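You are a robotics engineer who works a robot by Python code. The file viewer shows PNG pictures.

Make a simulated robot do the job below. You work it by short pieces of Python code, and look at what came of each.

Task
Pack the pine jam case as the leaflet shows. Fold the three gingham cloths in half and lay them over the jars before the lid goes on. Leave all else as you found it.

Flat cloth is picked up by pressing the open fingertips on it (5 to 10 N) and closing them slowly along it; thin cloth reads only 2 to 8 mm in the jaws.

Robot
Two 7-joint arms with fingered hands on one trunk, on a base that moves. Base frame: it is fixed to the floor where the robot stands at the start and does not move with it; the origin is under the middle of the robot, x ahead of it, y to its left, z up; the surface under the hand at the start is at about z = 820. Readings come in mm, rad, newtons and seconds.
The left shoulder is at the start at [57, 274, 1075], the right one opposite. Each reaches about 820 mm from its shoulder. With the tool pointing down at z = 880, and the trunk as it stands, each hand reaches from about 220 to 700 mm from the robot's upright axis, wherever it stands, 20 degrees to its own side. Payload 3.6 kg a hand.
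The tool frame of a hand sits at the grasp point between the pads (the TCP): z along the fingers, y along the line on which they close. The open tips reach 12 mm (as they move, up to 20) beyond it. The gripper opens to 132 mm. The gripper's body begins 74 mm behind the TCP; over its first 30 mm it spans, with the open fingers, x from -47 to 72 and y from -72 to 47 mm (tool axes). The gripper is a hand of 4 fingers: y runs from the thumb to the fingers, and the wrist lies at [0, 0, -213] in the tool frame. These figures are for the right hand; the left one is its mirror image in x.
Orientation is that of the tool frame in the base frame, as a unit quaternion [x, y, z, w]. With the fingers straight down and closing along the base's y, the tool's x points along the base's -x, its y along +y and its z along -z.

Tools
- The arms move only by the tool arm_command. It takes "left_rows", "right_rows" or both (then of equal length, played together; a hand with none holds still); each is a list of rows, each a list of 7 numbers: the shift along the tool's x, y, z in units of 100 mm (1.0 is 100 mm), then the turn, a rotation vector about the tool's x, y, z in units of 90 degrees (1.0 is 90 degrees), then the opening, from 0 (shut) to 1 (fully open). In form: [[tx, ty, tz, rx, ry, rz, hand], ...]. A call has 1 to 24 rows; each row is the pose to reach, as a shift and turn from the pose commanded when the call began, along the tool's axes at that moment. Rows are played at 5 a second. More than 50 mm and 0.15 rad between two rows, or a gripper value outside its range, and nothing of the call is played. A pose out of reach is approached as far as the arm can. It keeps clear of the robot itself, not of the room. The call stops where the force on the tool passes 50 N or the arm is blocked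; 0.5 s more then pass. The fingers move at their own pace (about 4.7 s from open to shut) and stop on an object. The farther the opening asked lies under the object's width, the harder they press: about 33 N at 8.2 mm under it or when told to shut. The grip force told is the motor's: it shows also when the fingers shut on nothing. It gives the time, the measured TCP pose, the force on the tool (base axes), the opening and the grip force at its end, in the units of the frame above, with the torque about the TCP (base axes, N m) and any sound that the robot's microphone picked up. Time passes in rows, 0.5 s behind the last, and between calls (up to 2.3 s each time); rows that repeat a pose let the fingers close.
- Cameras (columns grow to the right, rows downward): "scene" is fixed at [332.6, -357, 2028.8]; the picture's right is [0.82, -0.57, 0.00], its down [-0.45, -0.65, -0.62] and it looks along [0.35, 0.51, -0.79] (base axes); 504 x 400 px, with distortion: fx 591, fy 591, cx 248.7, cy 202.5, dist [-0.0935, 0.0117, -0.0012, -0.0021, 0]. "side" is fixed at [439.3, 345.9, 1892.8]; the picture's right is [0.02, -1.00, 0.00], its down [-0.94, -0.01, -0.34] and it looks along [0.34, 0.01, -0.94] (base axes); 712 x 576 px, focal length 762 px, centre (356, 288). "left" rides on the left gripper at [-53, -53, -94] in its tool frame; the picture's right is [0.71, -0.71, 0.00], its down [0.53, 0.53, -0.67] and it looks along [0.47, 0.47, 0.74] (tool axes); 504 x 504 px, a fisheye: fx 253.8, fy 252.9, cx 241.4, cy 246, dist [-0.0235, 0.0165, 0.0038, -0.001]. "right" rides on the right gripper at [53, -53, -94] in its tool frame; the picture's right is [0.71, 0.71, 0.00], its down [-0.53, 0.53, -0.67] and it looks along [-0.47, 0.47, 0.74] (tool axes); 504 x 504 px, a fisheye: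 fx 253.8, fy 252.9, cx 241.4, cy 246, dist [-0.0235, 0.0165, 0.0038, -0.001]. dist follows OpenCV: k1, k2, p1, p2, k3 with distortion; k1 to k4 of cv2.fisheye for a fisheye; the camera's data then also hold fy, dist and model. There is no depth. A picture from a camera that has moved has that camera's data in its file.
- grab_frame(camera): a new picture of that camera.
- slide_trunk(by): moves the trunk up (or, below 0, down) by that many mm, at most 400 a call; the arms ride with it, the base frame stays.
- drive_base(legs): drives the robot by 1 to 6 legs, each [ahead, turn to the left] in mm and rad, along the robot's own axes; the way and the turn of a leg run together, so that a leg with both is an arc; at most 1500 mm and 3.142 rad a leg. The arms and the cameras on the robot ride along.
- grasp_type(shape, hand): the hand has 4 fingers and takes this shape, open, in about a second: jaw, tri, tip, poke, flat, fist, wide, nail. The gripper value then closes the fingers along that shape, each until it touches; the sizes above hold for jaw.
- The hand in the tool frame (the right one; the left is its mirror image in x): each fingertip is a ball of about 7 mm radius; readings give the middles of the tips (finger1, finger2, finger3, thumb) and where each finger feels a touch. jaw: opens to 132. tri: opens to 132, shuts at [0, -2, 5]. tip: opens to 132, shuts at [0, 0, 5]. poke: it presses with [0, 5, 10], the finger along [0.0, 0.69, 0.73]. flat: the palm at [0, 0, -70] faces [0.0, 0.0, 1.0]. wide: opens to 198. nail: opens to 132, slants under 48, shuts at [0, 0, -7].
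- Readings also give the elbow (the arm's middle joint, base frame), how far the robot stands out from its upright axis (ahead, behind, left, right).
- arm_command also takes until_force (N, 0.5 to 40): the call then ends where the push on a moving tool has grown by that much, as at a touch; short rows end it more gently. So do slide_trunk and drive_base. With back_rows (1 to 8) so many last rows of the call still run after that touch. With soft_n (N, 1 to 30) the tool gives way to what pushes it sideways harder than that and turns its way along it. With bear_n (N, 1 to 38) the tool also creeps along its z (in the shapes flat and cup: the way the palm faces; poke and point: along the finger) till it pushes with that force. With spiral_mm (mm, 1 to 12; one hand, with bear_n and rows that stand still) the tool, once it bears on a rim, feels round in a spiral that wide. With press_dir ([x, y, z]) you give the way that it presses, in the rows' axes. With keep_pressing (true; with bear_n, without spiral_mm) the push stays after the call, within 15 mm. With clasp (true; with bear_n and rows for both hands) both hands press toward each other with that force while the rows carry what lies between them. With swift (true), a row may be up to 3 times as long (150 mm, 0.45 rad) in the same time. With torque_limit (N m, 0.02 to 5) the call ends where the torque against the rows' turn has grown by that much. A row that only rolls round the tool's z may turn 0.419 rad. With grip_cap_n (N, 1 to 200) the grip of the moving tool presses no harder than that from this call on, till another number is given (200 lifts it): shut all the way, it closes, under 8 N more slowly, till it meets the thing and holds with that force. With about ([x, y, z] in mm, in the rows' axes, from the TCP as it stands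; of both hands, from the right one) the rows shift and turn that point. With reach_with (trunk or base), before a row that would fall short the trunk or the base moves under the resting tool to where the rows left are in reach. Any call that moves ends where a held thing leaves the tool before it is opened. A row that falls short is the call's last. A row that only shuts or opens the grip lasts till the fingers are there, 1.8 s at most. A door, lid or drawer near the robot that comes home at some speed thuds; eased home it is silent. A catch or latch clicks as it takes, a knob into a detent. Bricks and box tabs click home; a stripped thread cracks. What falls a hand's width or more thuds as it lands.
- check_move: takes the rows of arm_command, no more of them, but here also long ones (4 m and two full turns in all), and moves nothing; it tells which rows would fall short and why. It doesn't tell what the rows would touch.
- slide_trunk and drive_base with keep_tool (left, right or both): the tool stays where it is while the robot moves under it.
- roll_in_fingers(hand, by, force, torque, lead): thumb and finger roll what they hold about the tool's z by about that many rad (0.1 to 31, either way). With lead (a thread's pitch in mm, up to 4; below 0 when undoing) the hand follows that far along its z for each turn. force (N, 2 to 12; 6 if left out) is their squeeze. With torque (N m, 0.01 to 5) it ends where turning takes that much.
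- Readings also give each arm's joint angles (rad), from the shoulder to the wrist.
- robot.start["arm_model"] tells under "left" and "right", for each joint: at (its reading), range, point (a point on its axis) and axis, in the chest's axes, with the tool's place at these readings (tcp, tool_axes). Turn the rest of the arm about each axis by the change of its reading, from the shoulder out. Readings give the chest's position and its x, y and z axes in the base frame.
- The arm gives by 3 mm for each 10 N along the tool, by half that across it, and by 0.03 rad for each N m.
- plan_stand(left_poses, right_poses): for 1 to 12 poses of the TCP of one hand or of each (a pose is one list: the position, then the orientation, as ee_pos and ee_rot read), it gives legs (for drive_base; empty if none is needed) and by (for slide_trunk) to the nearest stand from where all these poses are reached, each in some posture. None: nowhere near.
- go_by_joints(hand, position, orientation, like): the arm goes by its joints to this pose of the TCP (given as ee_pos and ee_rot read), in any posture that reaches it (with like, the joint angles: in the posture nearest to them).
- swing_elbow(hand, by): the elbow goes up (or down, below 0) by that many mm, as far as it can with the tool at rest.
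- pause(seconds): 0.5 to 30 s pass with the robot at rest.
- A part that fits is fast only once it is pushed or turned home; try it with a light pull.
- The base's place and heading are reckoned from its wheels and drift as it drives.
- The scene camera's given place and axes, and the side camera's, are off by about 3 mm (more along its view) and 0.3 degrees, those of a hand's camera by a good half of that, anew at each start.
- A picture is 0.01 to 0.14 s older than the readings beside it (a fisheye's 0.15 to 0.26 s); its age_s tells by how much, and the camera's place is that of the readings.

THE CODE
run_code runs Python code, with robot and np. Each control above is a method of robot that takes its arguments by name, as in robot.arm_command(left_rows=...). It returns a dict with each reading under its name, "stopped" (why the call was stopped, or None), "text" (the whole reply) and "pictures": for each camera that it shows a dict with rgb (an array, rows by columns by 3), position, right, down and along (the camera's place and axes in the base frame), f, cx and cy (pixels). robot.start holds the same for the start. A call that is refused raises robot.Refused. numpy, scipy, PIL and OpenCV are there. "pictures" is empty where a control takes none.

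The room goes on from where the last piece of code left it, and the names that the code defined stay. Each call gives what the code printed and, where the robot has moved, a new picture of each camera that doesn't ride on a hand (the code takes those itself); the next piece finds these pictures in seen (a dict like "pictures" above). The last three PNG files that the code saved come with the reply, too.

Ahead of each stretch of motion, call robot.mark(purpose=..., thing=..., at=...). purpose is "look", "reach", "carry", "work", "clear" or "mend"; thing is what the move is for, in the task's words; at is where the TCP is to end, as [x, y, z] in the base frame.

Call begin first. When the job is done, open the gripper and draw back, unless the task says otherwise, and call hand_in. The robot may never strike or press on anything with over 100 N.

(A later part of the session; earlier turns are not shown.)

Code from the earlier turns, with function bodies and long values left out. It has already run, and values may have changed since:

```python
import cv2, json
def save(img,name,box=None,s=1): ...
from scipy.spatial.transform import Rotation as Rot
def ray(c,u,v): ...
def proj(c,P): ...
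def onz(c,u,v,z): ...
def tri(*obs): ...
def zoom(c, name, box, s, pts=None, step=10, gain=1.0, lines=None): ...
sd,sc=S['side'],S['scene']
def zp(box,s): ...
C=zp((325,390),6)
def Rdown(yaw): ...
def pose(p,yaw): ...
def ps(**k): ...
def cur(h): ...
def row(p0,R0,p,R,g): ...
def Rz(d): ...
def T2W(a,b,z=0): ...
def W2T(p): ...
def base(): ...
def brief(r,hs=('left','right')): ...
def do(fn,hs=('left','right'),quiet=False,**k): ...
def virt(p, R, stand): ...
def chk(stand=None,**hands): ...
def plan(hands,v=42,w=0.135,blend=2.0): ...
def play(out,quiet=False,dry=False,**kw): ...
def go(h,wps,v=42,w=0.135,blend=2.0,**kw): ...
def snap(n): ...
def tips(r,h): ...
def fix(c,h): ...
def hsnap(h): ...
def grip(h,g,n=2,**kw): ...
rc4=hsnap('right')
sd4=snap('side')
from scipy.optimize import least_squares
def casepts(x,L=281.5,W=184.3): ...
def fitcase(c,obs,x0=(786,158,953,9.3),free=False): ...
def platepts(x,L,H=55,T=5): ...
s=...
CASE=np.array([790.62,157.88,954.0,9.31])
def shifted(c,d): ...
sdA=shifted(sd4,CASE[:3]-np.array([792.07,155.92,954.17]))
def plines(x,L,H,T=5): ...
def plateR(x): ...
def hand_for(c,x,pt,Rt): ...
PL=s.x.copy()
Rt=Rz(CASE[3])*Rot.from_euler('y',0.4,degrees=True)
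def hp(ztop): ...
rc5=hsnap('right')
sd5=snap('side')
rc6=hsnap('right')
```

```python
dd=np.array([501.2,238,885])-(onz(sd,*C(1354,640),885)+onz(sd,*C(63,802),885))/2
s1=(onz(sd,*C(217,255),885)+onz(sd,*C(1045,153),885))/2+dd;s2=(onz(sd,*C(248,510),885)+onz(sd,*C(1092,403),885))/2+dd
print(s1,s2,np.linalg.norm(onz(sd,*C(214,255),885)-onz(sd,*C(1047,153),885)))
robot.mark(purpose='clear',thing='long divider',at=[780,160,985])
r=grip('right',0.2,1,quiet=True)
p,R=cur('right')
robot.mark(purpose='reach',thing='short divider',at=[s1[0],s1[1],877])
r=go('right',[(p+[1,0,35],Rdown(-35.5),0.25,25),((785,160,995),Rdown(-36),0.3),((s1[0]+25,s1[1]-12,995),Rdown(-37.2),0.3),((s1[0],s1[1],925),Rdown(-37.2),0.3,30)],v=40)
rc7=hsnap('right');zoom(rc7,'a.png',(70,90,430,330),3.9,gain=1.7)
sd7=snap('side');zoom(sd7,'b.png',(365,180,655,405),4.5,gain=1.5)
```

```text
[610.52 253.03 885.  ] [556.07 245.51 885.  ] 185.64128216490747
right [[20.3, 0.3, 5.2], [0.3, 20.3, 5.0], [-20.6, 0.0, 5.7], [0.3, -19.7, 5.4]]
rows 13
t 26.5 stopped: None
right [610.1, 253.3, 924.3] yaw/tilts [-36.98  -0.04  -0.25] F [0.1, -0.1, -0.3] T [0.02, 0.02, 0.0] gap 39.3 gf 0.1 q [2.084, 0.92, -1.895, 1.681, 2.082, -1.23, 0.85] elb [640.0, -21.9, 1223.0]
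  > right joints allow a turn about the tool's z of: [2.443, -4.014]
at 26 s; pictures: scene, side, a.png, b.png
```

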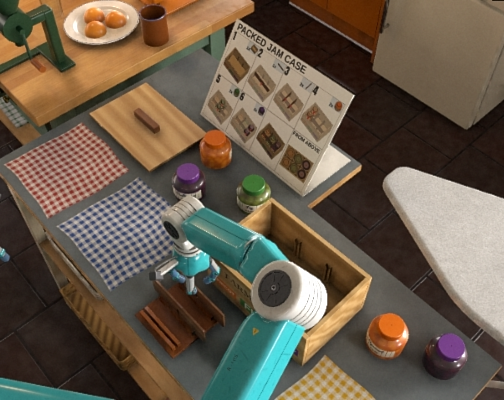

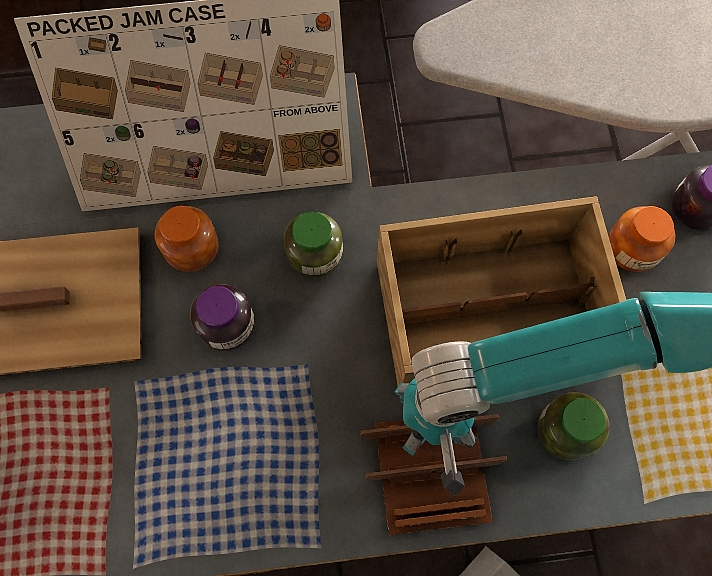

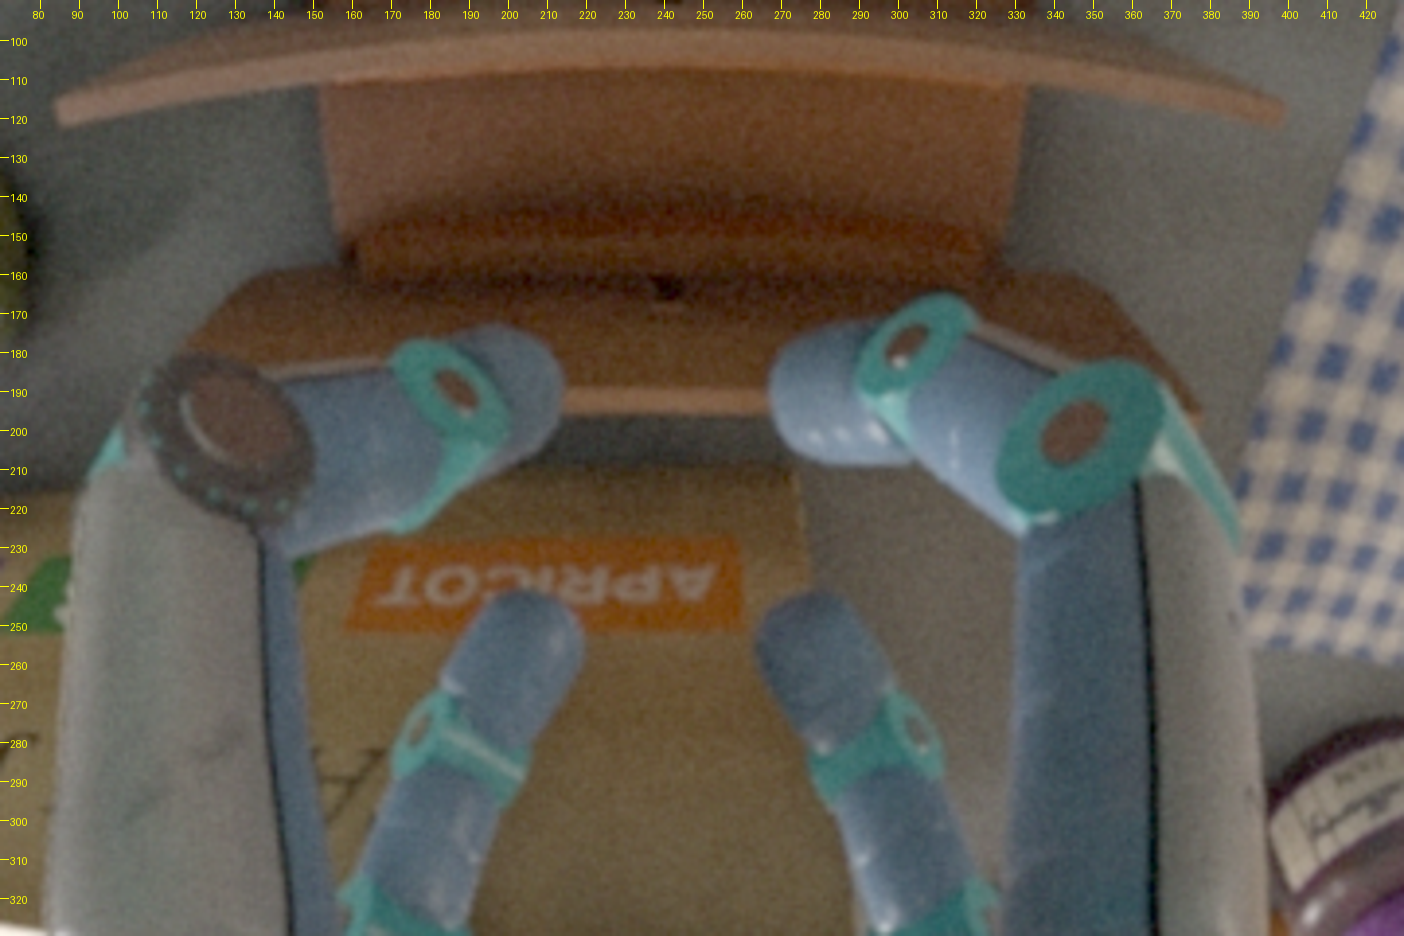

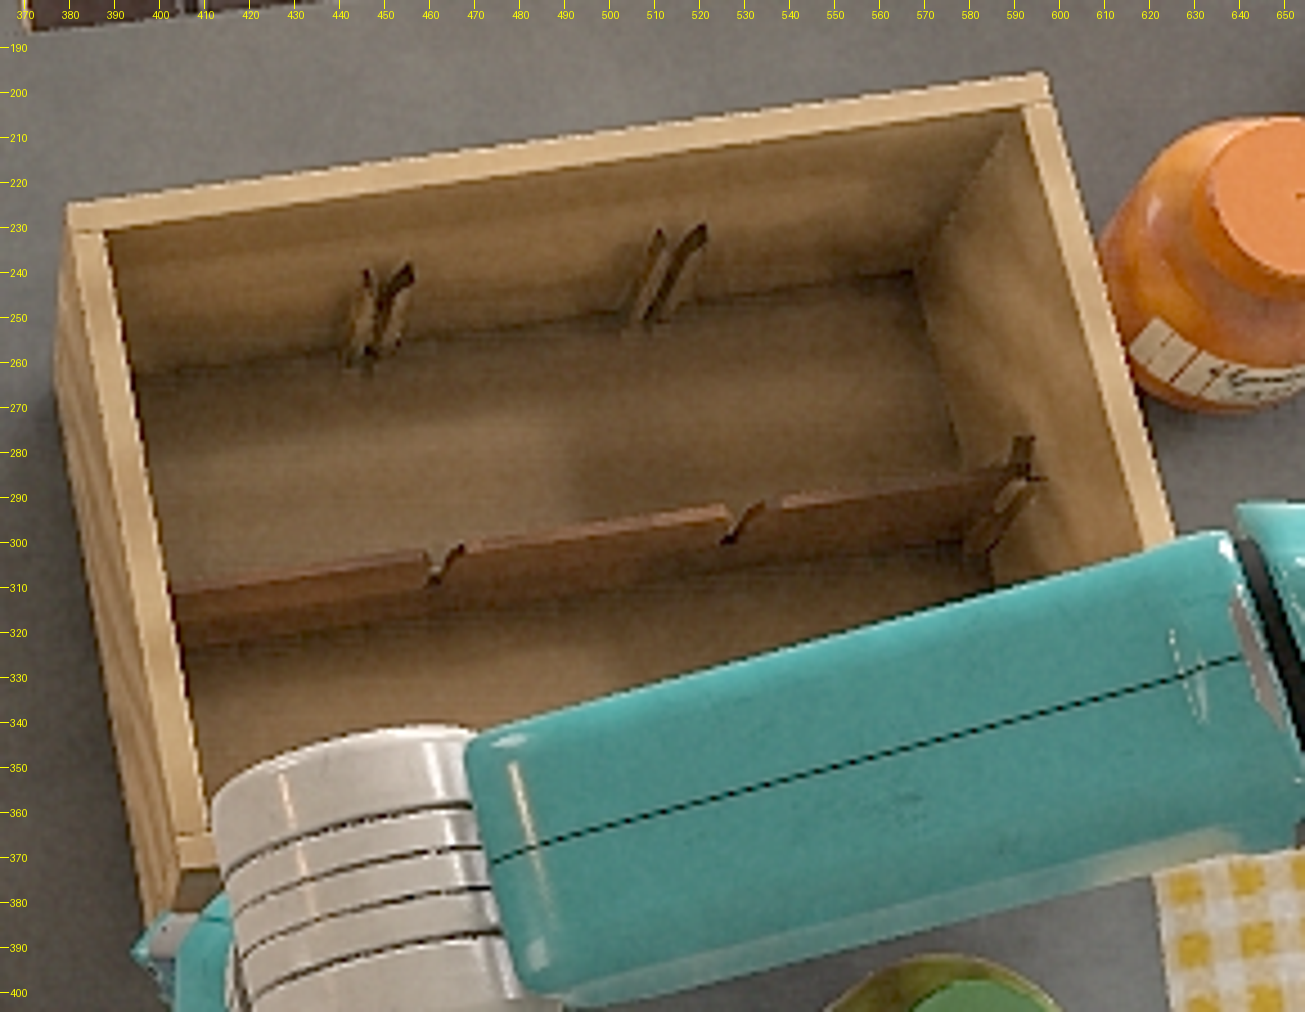

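```python
for z in (883,885,887):
    a_=onz(rc7,83.5,118.3,z);b_=onz(rc7,399.3,119.2,z);print('s2',z,(a_+b_)/2,np.linalg.norm(a_-b_),np.degrees(np.arctan2(*(b_-a_)[1::-1]))-90)
    print('s1 mid',onz(rc7,240.3,192.3,z),'end',onz(rc7,377.5,196,z))
s2=(onz(rc7,83.5,118.3,885)+onz(rc7,399.3,119.2,885))/2
s1=onz(rc7,240.5,192.3,885)
g=s1+T2W(0,30);print(g)
robot.mark(purpose='reach',thing='short divider',at=[g[0],g[1],877])
r=go('right',[((g[0],g[1],905),Rdown(-37.2),0.28),((g[0],g[1],877),Rdown(-37.2),0.25)],v=20)
r=grip('right',0.0,1)
rc8=hsnap('right');zoom(rc8,'a.png',(0,60,504,400),2.8,gain=1.6,step=20)
```

```text
s2 883 [556.08 245.71 883.  ] 184.2171873141259 7.827774396902896
s1 mid [611.89 253.02 883.  ] end [597.58 343.73 883.  ]
s2 885 [555.78 245.68 885.  ] 181.4737388484056 7.827774396902896
s1 mid [610.75 252.87 885.  ] end [596.65 342.24 885.  ]
s2 887 [555.47 245.65 887.  ] 178.73029038268533 7.827774396902882
s1 mid [609.62 252.73 887.  ] end [595.73 340.75 887.  ]
[606.61 282.71 885.  ]
rows 6
t 28.0 stopped: None
right [606.9, 282.8, 877.1] yaw/tilts [-37.45   0.14   0.29] F [-0.2, -0.3, -0.1] T [0.05, -0.02, 0.0] gap 32.6 gf 0.0 q [1.988, 0.81, -1.895, 1.593, 2.033, -1.159, 0.873] elb [639.9, 12.0, 1194.0]
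  > right joints allow a turn about the tool's z of: [2.618, -3.84]
t 30.0 stopped: None
right [607.2, 282.9, 877.3] yaw/tilts [-37.45   0.11   0.4 ] F [1.2, 0.2, -0.1] T [0.03, -0.02, 0.03] gap 4.9 gf 32.7 q [1.988, 0.81, -1.895, 1.593, 2.032, -1.157, 0.873] elb [639.9, 12.0, 1194.0]
  > left_mean force: [0.11, -0.08, -0.05]
  > right_mean force: [0.15, -0.14, 0.15]
  > right_touch: [[6.4, 2.9, 8.1], [2.7, 6.3, 7.8], [-6.8, -2.3, 7.5], [-1.4, -4.8, 3.7]]
  > right joints allow a turn about the tool's z of: [2.618, -3.84]
right [[7.9, 0.6, 3.6], [0.1, 8.2, 4.9], [-7.9, 0.1, 5.0], [0.0, -6.5, 4.5]]
at 30 s; pictures: scene, side, a.png
```

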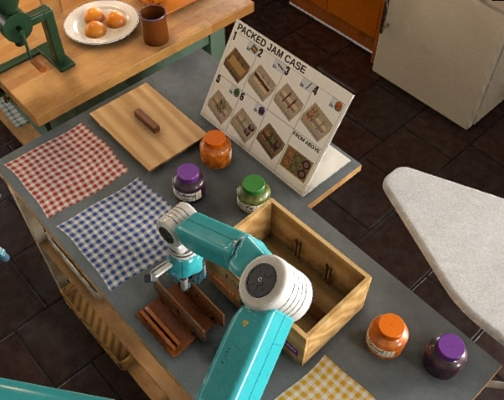

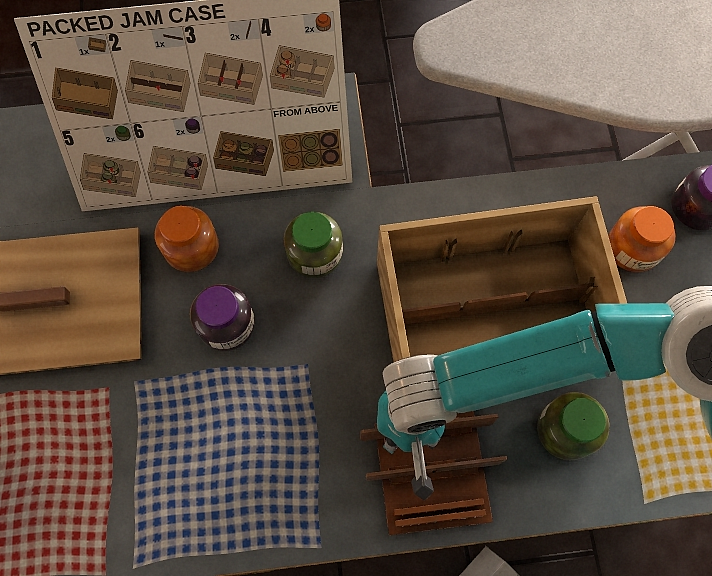

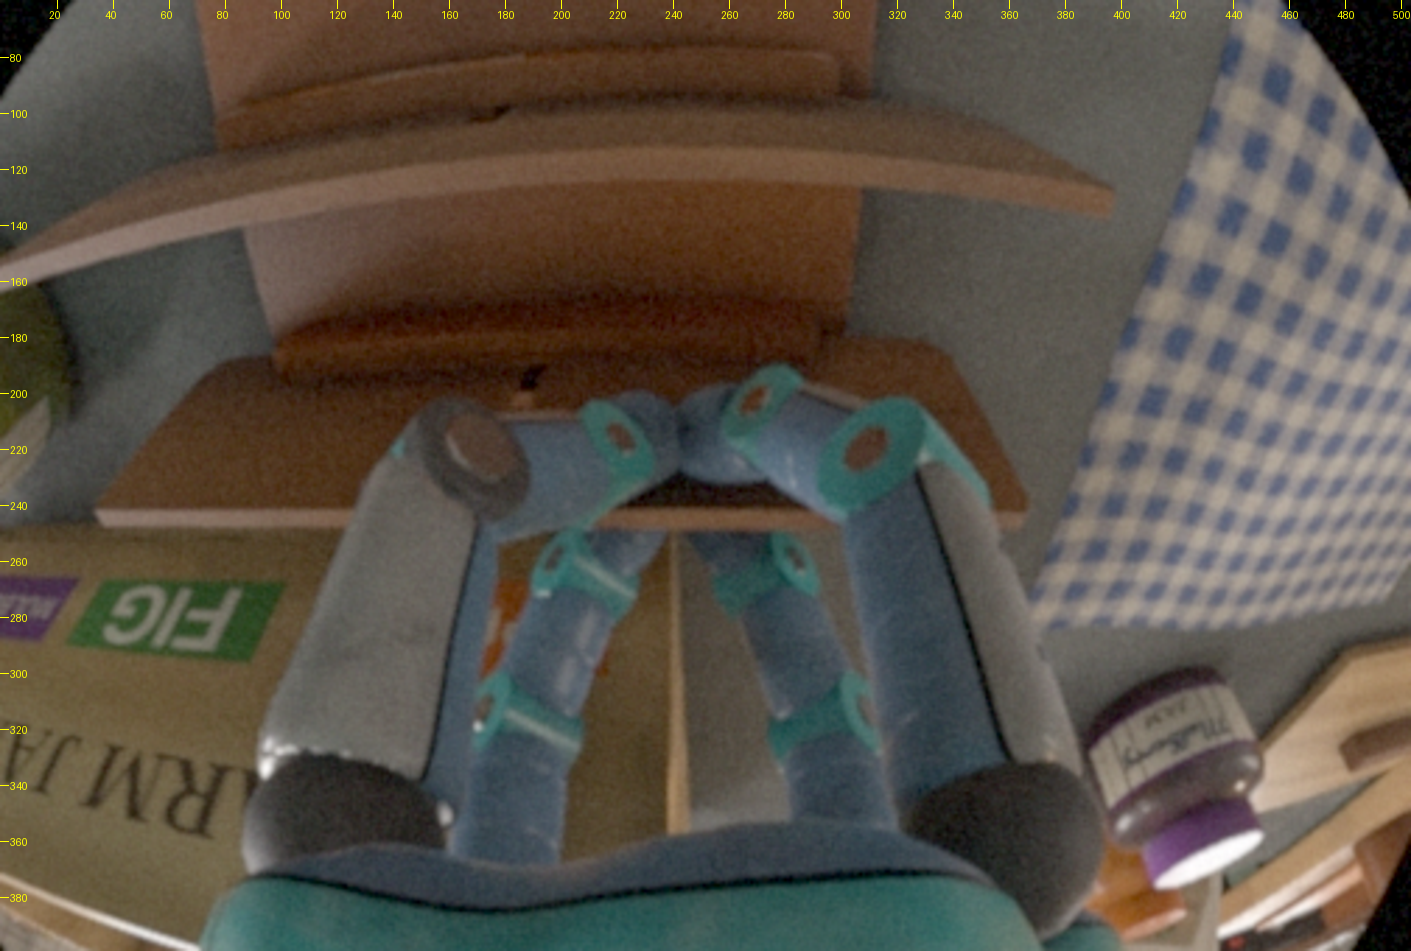

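```python
def C2W(a,b,z): 
    p=Rz(CASE[3]).apply([a,b,0])+CASE[:3];p[2]=z;return p
def W2C(p): 
    q=Rz(-CASE[3]).apply(np.array(p,float)-CASE[:3]);q[...,2]+=CASE[2];return q
robot.mark(purpose='carry',thing='short divider',at=list(C2W(-30,47.3,877)))
p,R=cur('right')
r=go('right',[(p+[0,0,35],R,0,18),(p+[0,0,140],R,0),(C2W(-30,47.3,1022),Rdown(54.3),0)],v=40,w=0.14)
rc9=hsnap('right');zoom(rc9,'a.png',(0,0,504,400),2.8,gain=1.5,step=20)
sd9=snap('side');zoom(sd9,'b.png',(365,180,655,405),4.5,gain=1.5)
```

```text
rows 19
t 34.3 stopped: None
right [752.9, 200.8, 1022.7] yaw/tilts [54.26 -0.05 -0.36] F [-0.2, -0.2, -0.2] T [0.02, 0.0, 0.01] gap 4.8 gf 33.3 q [1.957, 1.098, -1.613, 1.274, 1.988, -1.66, -1.161] elb [665.1, -73.0, 1202.1]
  > right_touch: [[6.8, 2.2, 9.0], [3.4, 6.2, 7.2], [-6.1, -2.5, 6.6], [-2.3, -5.3, 3.5]]
  > right joints allow a turn about the tool's z of: [4.363, -1.745]
at 34 s; pictures: scene, side, a.png, b.png
```

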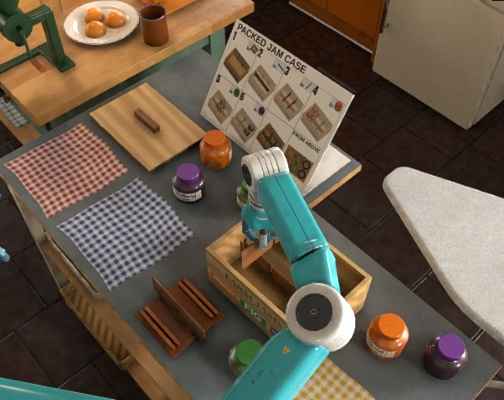

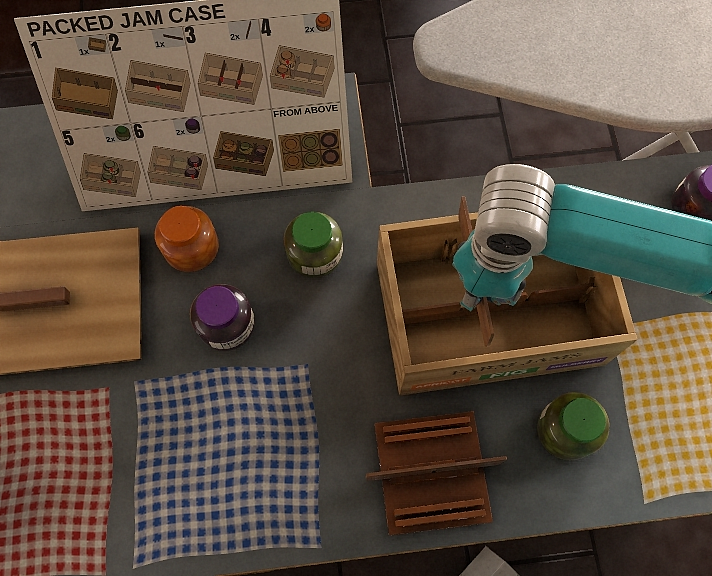

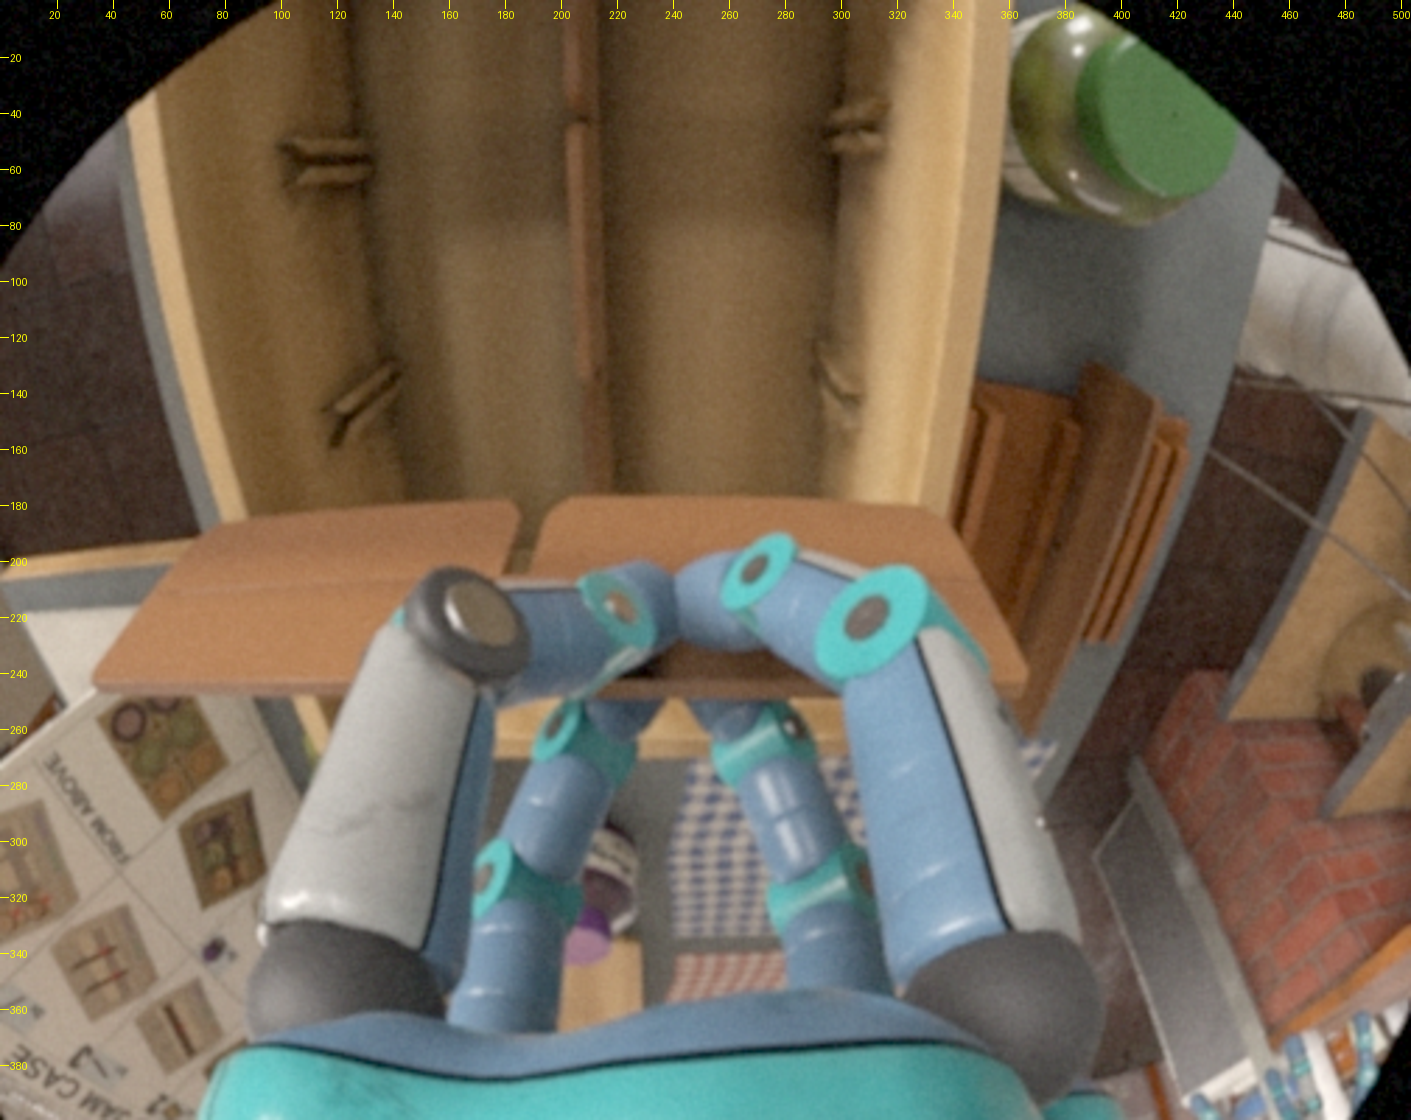

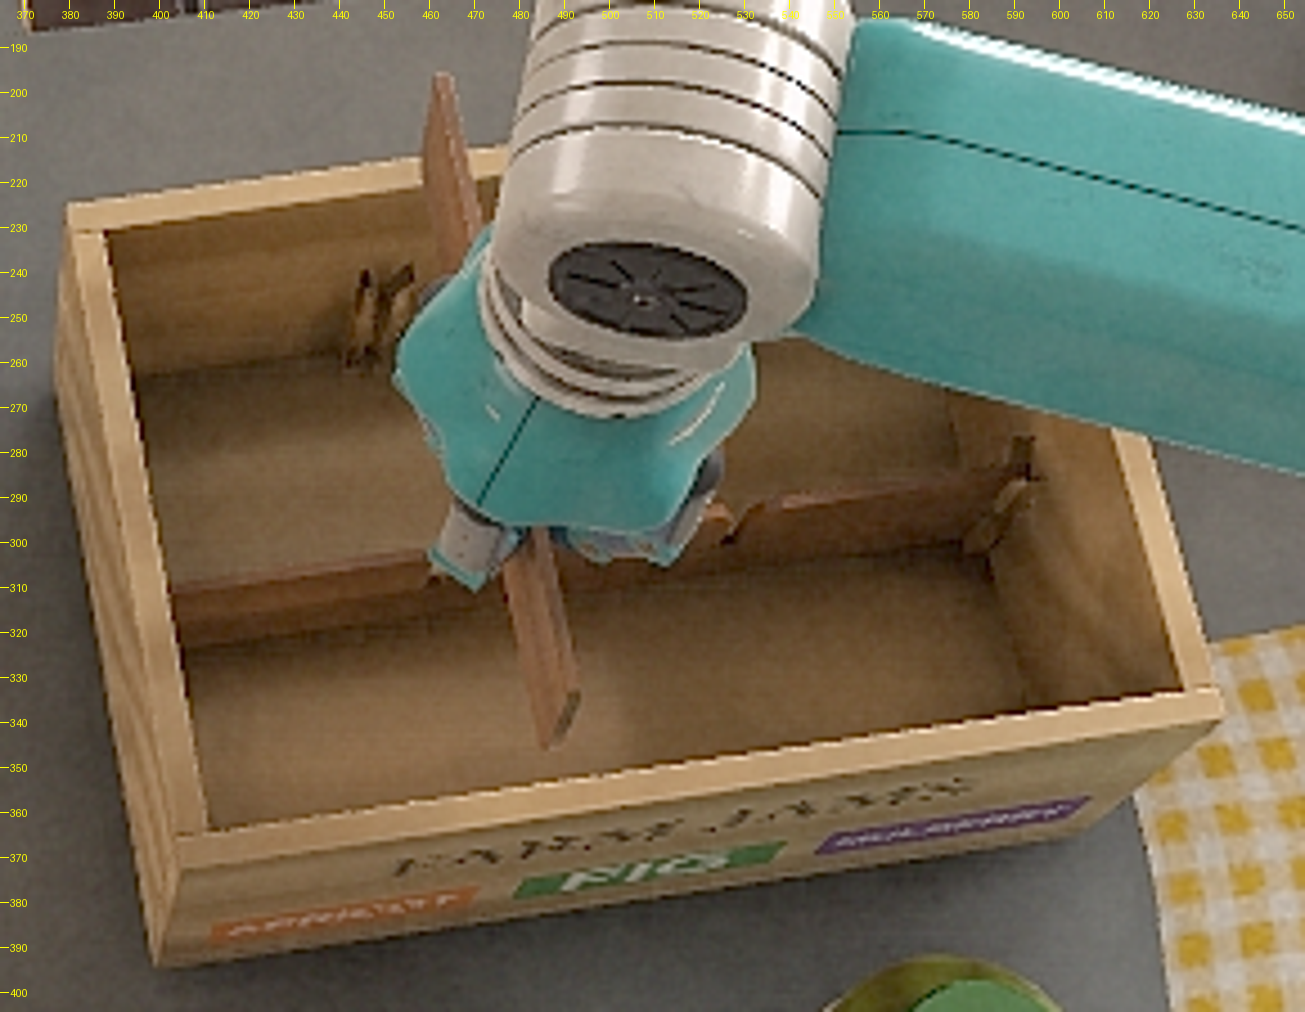

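```python
from scipy.ndimage import map_coordinates,gaussian_filter
def caselines(x,L=281.5,W=186.,guides=False):
    d=casepts(x,L,W);o=['NR','NL','FL','FR']
    ls=[(d[p+o[i]],d[p+o[(i+1)%4]]) for p in ('','i') for i in range(4)]
    if guides:
        f=lambda a,b,z:Rz(x[3]).apply([a,b,z-954])+x[:3]
        for sa in (-1,1):
            for b in (-47.3,47.3): ls.append((f(sa*(W/2-5),b,828),f(sa*(W/2-5),b,896)))
        ls.append((f(0,-140,885),f(0,140,885)))
    return ls
def edgefit(c,model,x0,free,mask=None,rad=(4,2.5,1.5),n=40,thr=3,verbose=True):
    im=gaussian_filter(c['rgb'].astype(float),(0.7,0.7,0));x=np.array(x0,float);H,W=im.shape[:2]
    ts=(np.arange(n)+.5)/n
    def pts(x): return np.concatenate([a+(b-a)*ts[:,None] for a,b in model(x)])
    for r_ in rad:
        Pq=pts(x);q=proj(c,Pq);dirs=np.concatenate([np.tile((b-a)/np.linalg.norm(b-a),(n,1)) for a,b in model(x)])
        t=proj(c,Pq+dirs)-q;t/=np.linalg.norm(t,axis=1)[:,None];nn=np.c_[-t[:,1],t[:,0]]
        ok=(q[:,0]>6)&(q[:,0]<W-6)&(q[:,1]>6)&(q[:,1]<H-6)
        if c.get('model')=='fisheye': ok&=np.hypot(q[:,0]-c['cx'],q[:,1]-c['cy'])<275
        if mask is not None: ok&=~mask[np.clip(q[:,1].astype(int),0,H-1),np.clip(q[:,0].astype(int),0,W-1)]
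        ds=np.arange(-r_-.5,r_+.51,.25);prof=0
        for tt in (-1.5,0,1.5):
            sm=q[:,None,:]+ds[None,:,None]*nn[:,None,:]+tt*t[:,None,:]
            prof=prof+np.stack([map_coordinates(im[...,k],[sm[...,1],sm[...,0]],order=1) for k in range(3)],-1)/3
        g=np.linalg.norm(prof[:,4:]-prof[:,:-4],axis=-1);k=g.argmax(1);gm=g.max(1)
        ok&=(gm>thr)&(k>0)&(k<g.shape[1]-1)
        tgt=q+ds[2:-2][k][:,None]*nn;wt=np.minimum(gm/12,1)
        def f(y):
            xx=x.copy();xx[free]=y;return (((proj(c,pts(xx))-tgt)*nn).sum(1)*wt)[ok]
        s_=least_squares(f,x[free],loss='cauchy',f_scale=0.5);x[free]=s_.x
    if verbose: print('fit',x,'n',ok.sum(),'med',np.median(np.abs(s_.fun)))
    return x
def polymask(polys):
    m=np.zeros((504,504),np.uint8)
    for p in polys: cv2.fillPoly(m,[np.array(p,np.int32)],1)
    return m>0
HM=polymask([[(70,504),(88,330),(140,200),(215,196),(275,186),(335,198),(358,238),(398,340),(420,504)]])
PM=polymask([[(28,250),(70,182),(240,172),(338,176),(372,252)]])
c9=edgefit(rc9,caselines,CASE,[0,1,2,3],mask=HM|PM)
print('check on earlier picture');c4=edgefit(rc4,caselines,CASE,[0,1,2,3],mask=HM|polymask([[(14,254),(58,184),(240,174),(428,186),(470,256)]]))
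def pl_short(x): 
    return plines(x,x[7],x[6])
x0=np.r_[C2W(0,47.3,1030),99.3,0,2,57,181.5]
p9=edgefit(rc9,pl_short,x0,[0,1,2,3,4,5],mask=HM,rad=(6,4,2.5,1.5))
zoom(rc9,'a.png',(20,0,400,290),3.7,gain=1.5,lines=caselines(c9,guides=True)+pl_short(p9))
zoom(shifted(sd9,c9[:3]-np.array([792.07,155.92,954.17])),'b.png',(420,180,560,370),6,gain=1.5,lines=pl_short(p9))
```

```text
fit [792.58 137.64 953.85   9.08] n 58 med 0.24599075444306434
check on earlier picture
fit [790.38 158.3  953.71   9.49] n 161 med 0.4077411581756785
fit [ 781.09  204.23 1033.11   98.45   -0.69    4.25   57.    181.5 ] n 128 med 0.23187614203498935
at 34 s; pictures: a.png, b.png
```

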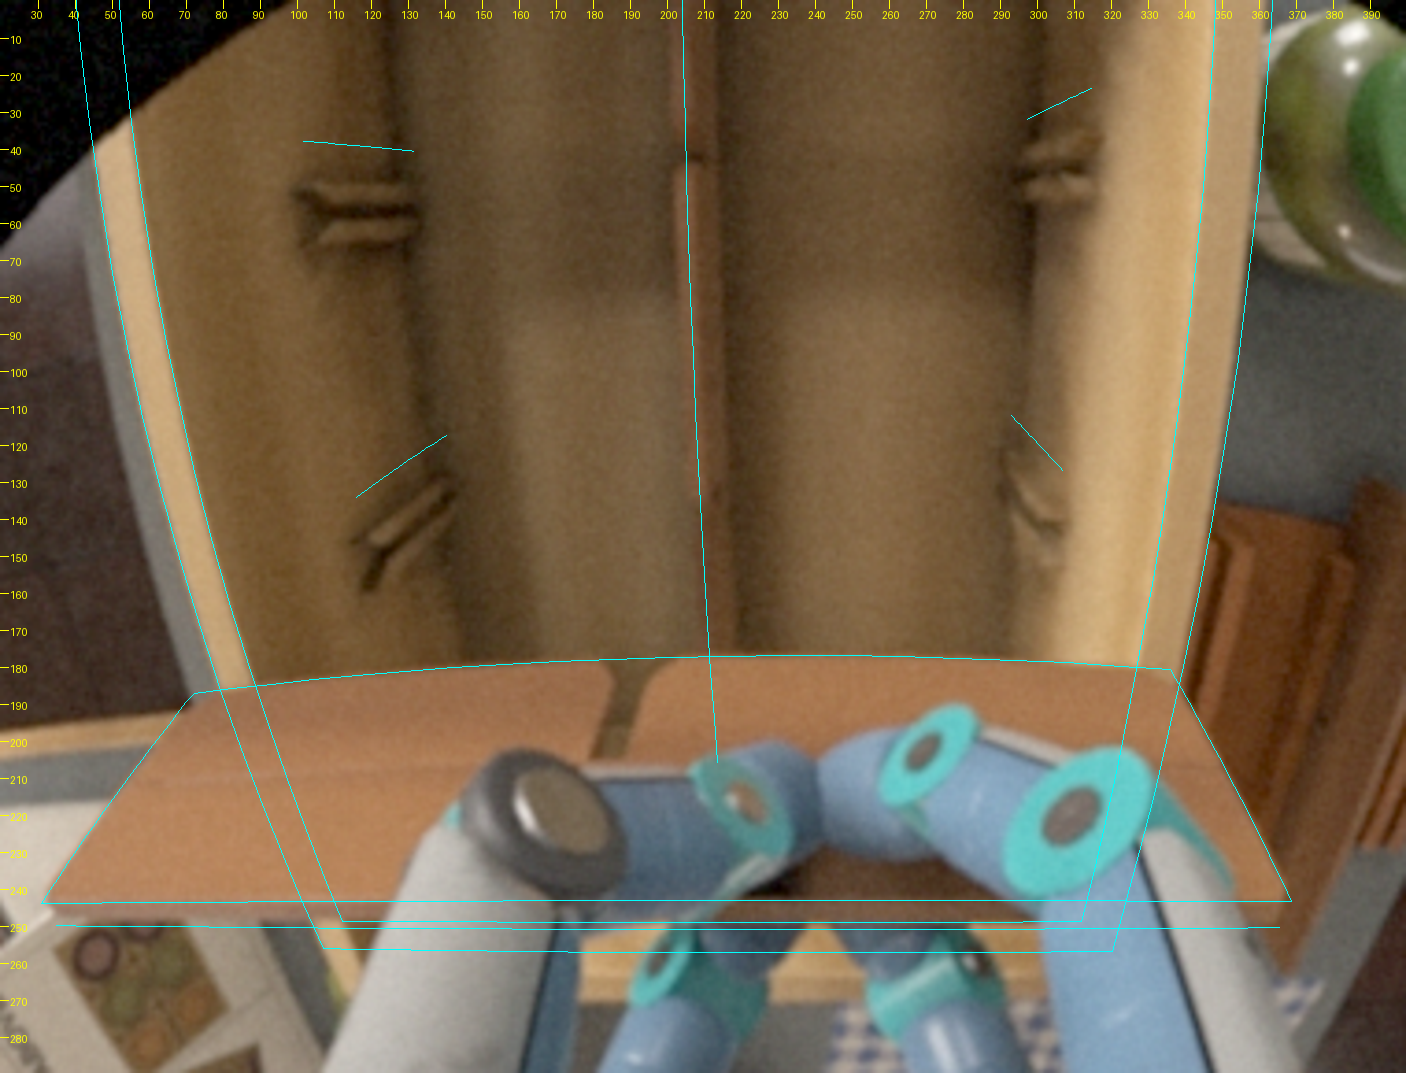

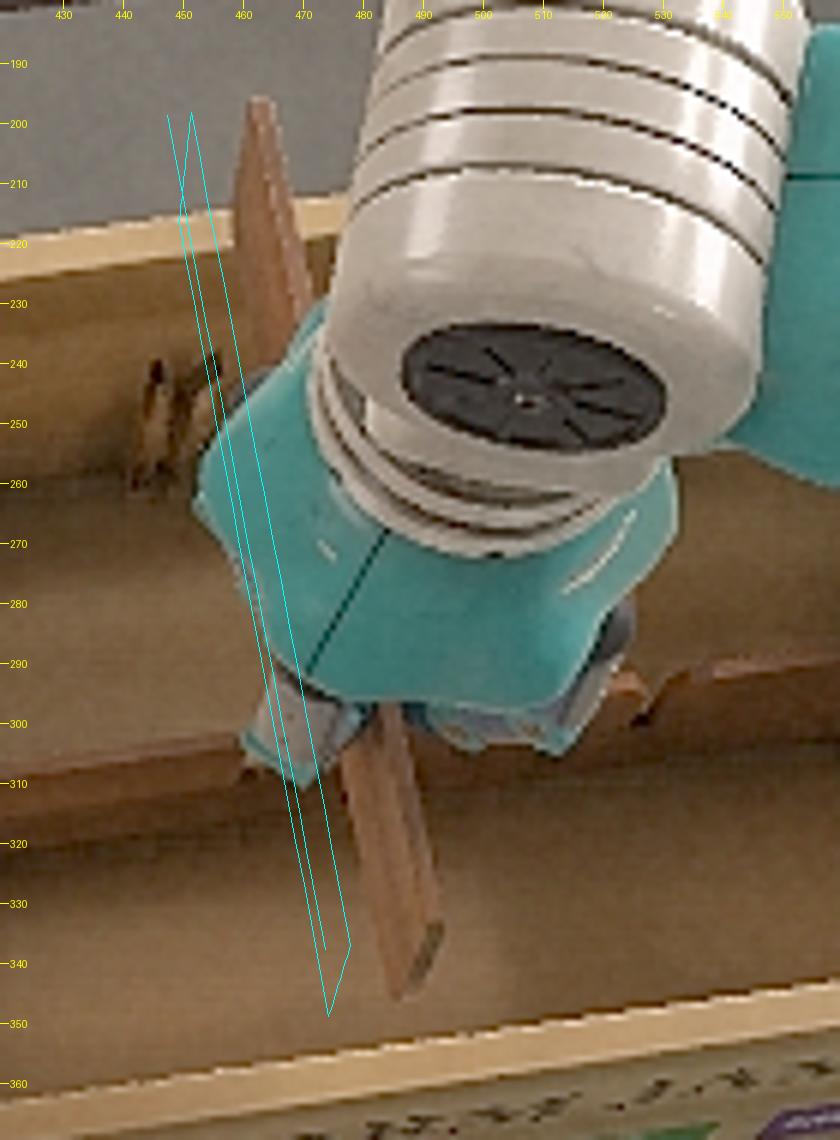

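```python
M=HM|PM;M[256:280,230:252]=False;M[256:280,176:186]=False
c9=edgefit(rc9,caselines,CASE,[0,1,2,3],mask=M,n=80)
def sidefor(c,case): return shifted(c,case[:3]-np.array([792.07,155.92,954.17]))
zoom(rc9,'a.png',(20,0,400,290),3.7,gain=1.5,lines=caselines(c9,guides=True)+pl_short(p9))
zoom(sidefor(sd9,c9),'b.png',(420,180,560,370),6,gain=1.5,lines=pl_short(p9))
for l in pl_short(p9)[:4]: print(Rz(-c9[3]).apply(l[0]-c9[:3]))
```

```text
fit [789.71 155.73 953.84   9.07] n 149 med 0.2547486866866189
[89.84 45.79 80.55]
[-91.64  47.74  78.36]
[-91.    43.5   21.53]
[90.48 41.56 23.71]
at 34 s; pictures: a.png, b.png
```

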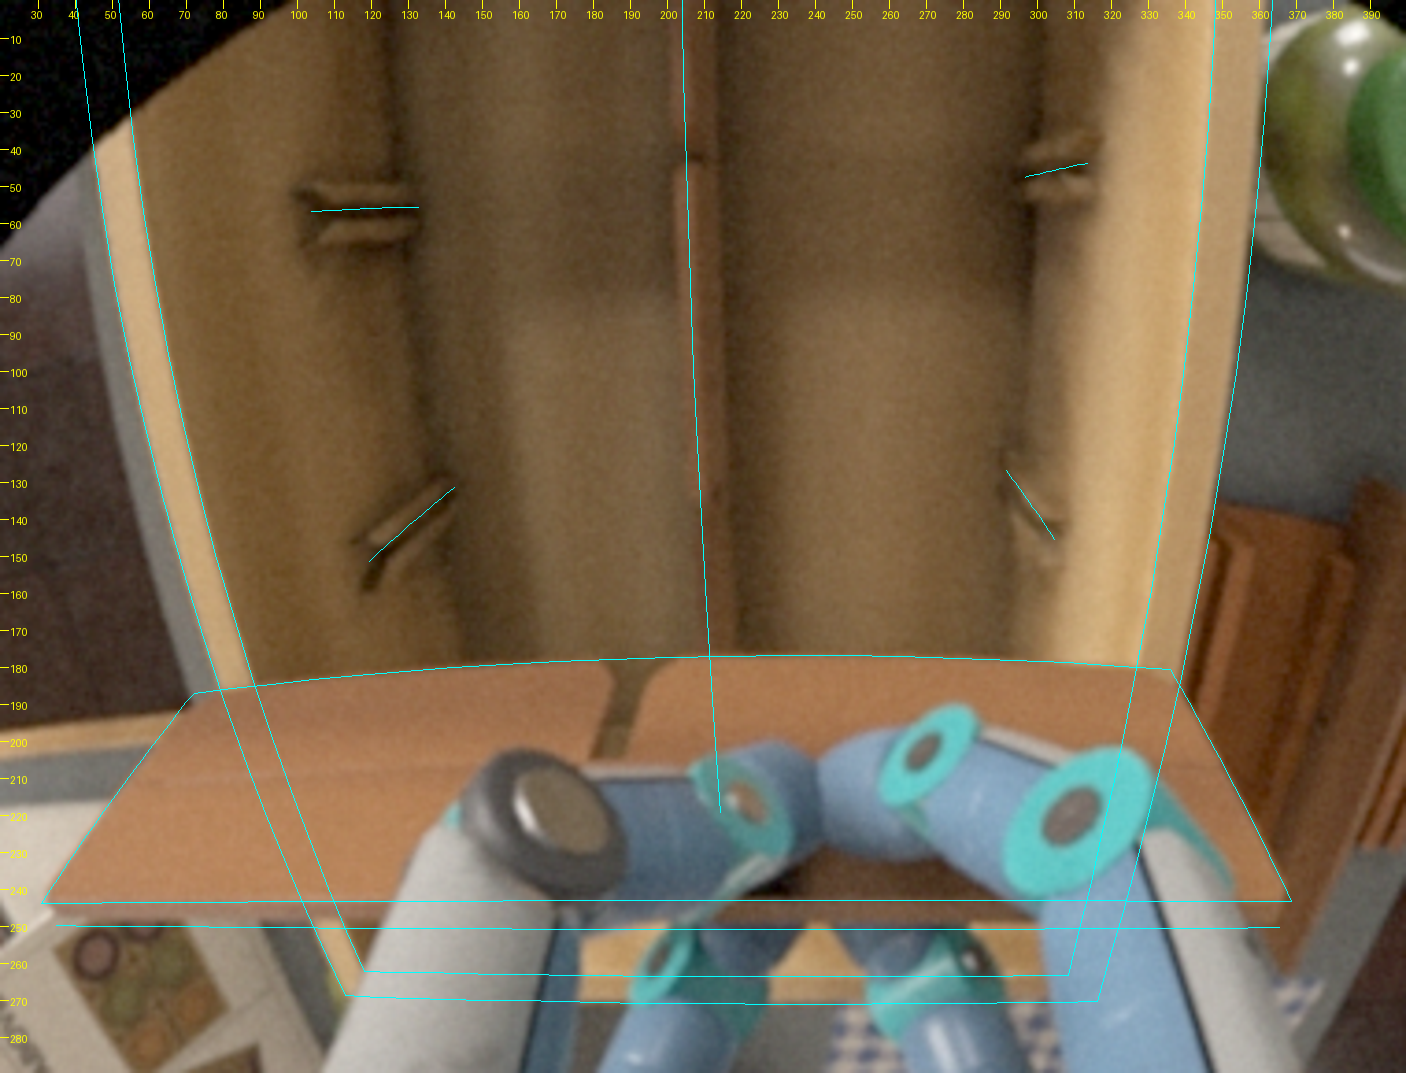

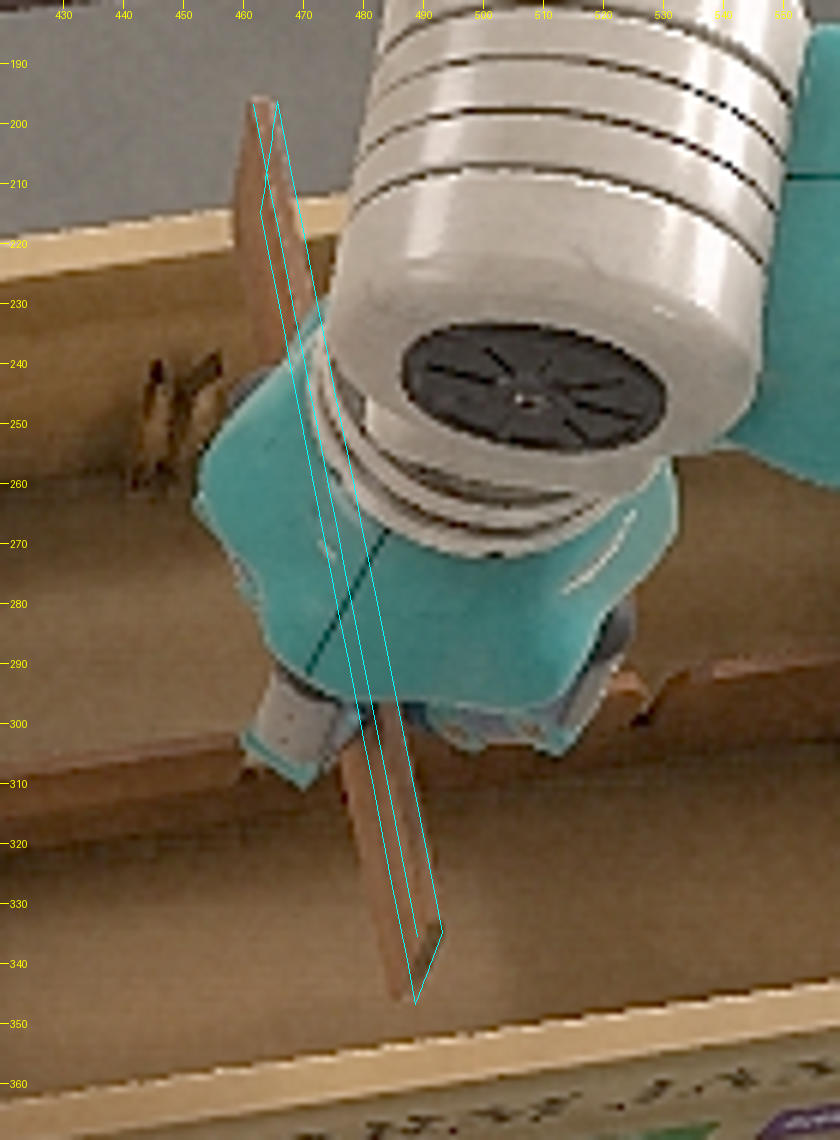

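```python
def slot(case,c,x,b,yawoff):
    Rt=Rz(case[3]+yawoff)*Rot.from_euler('y',0.4,degrees=True)
    def hp(z):
        pt=Rz(case[3]).apply([0,b,0])+case[:3];pt[2]=z
        return hand_for(c,x,pt,Rt)
    return hp
hp=slot(c9,rc9,p9,47.3,90);print(hp(1022)[0])
r=go('right',[(*hp(1020),0),(*hp(960),0)],v=9,w=0.05,blend=1.5,until_force=5)
rc10=hsnap('right');zoom(rc10,'a.png',(0,20,430,330),3.2,gain=1.6,step=20)
```

```text
[ 753.88  199.35 1012.  ]
rows 10
t 36.6 stopped: stopped in row 6 (right hand): the force on the tool changed by as much as was asked; the commanded pose now lies on the row's line, as far along as the tool got
right [753.0, 199.0, 989.6] yaw/tilts [55.14  1.19  3.52] F [-2.8, -0.6, 0.0] T [0.07, 0.08, 0.04] gap 4.9 gf 32.8 q [1.897, 1.159, -1.62, 1.374, 1.993, -1.527, -1.162] elb [673.8, -92.0, 1189.0]
  > right_touch: [[6.3, 2.7, 9.2], [2.7, 5.5, 7.1], [-4.3, -2.8, 7.5], [-1.9, -4.1, 3.7]]
  > right joints allow a turn about the tool's z of: [4.363, -1.92]
  > stopped in row 6 (right hand): the force on the tool changed by as much as was asked; the commanded pose now lies on the row's line, as far along as the tool got
at 37 s; pictures: scene, side, a.png
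```

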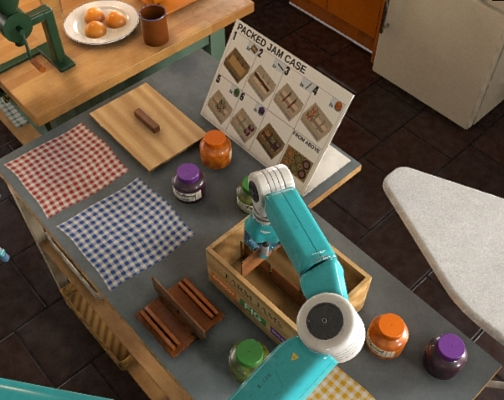

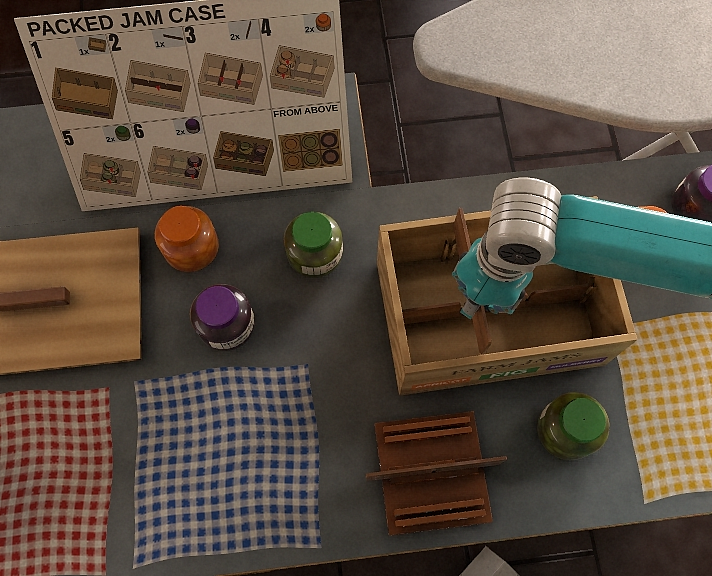

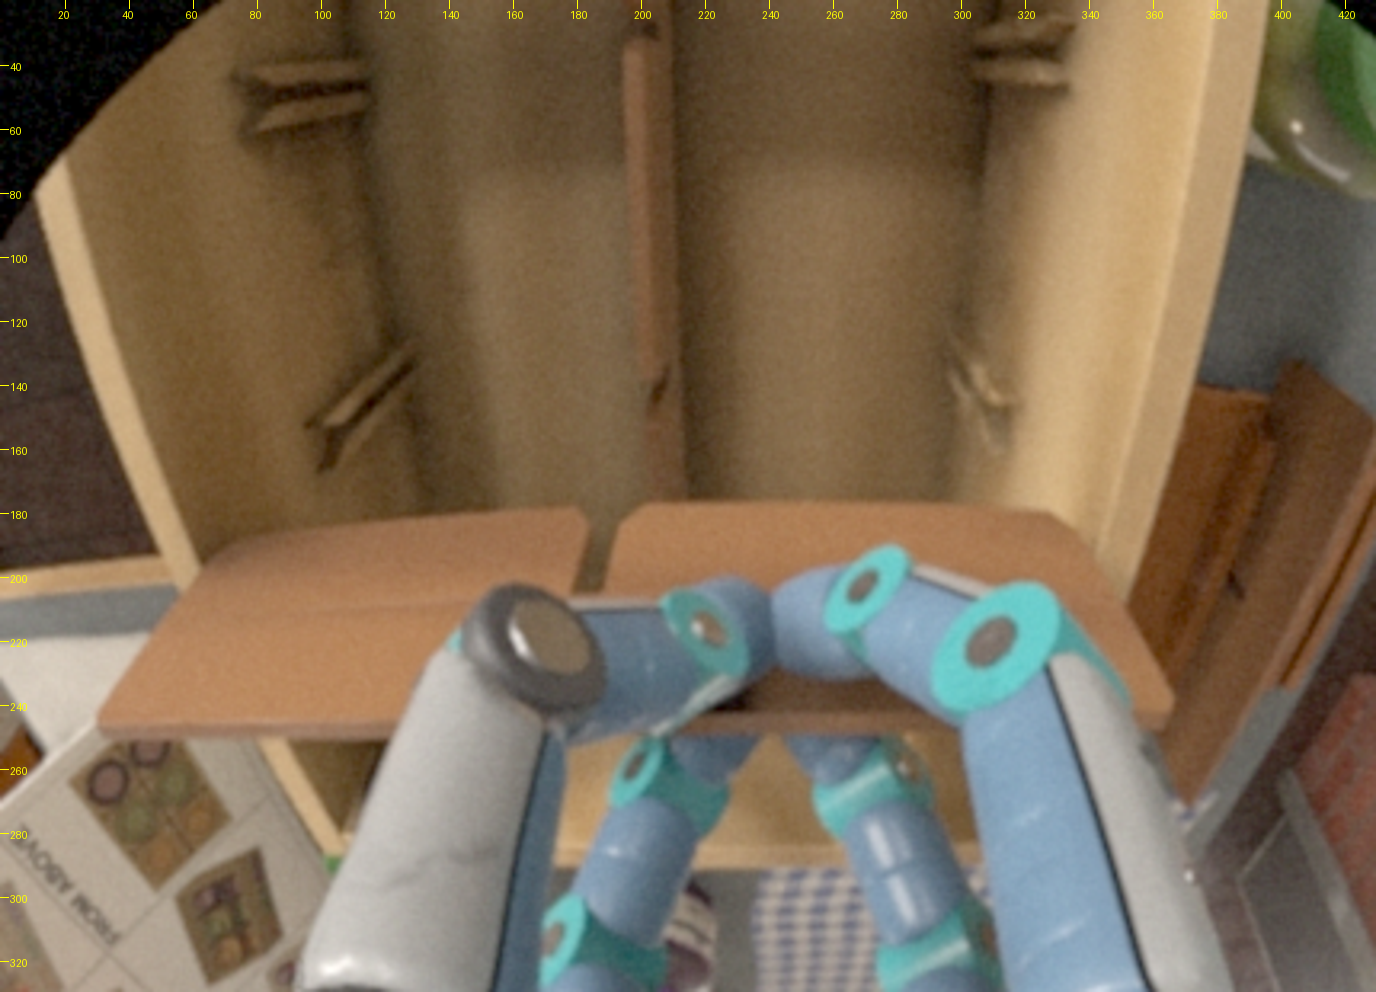

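```python
def ride(x,c0,c1):
    (p0,R0),(p1,R1)=c0['tcp'],c1['tcp'];dR=R1*R0.inv();y=x.copy();y[:3]=p1+dR.apply(x[:3]-p0)
    e=(dR*plateR(x)).as_euler('ZXY',degrees=True);y[3:6]=e;return y
M=HM|PM;M[275:300,232:250]=False
c10=edgefit(rc10,caselines,c9,[0,1,2,3],mask=M,n=80)
x0=ride(p9,rc9,rc10);print(x0)
p10=edgefit(rc10,pl_short,x0,[0,1,2,3,4,5],mask=HM,rad=(4,2.5,1.5))
for l in pl_short(p10)[:4]: print(Rz(-c10[3]).apply(l[0]-c10[:3]))
zoom(rc10,'a.png',(0,20,400,310),3.5,gain=1.5,lines=caselines(c10,guides=True)+pl_short(p10))
sd10=snap('side')
zoom(sidefor(sd10,c10),'b.png',(420,180,560,370),6,gain=1.5,lines=pl_short(p10))
```

```text
fit [789.91 154.83 953.27   9.25] n 128 med 0.2162790278120978
[781.35 202.19 999.63  99.34  -0.09   0.23  57.   181.5 ]
fit [ 781.21  201.97 1000.94   99.42   -1.17    0.33   57.    181.5 ] n 119 med 0.2355996686507448
[89.74 45.69 49.53]
[-91.73  45.15  45.84]
[-90.57  44.82 -11.15]
[90.9  45.36 -7.46]
at 37 s; pictures: a.png, b.png
```

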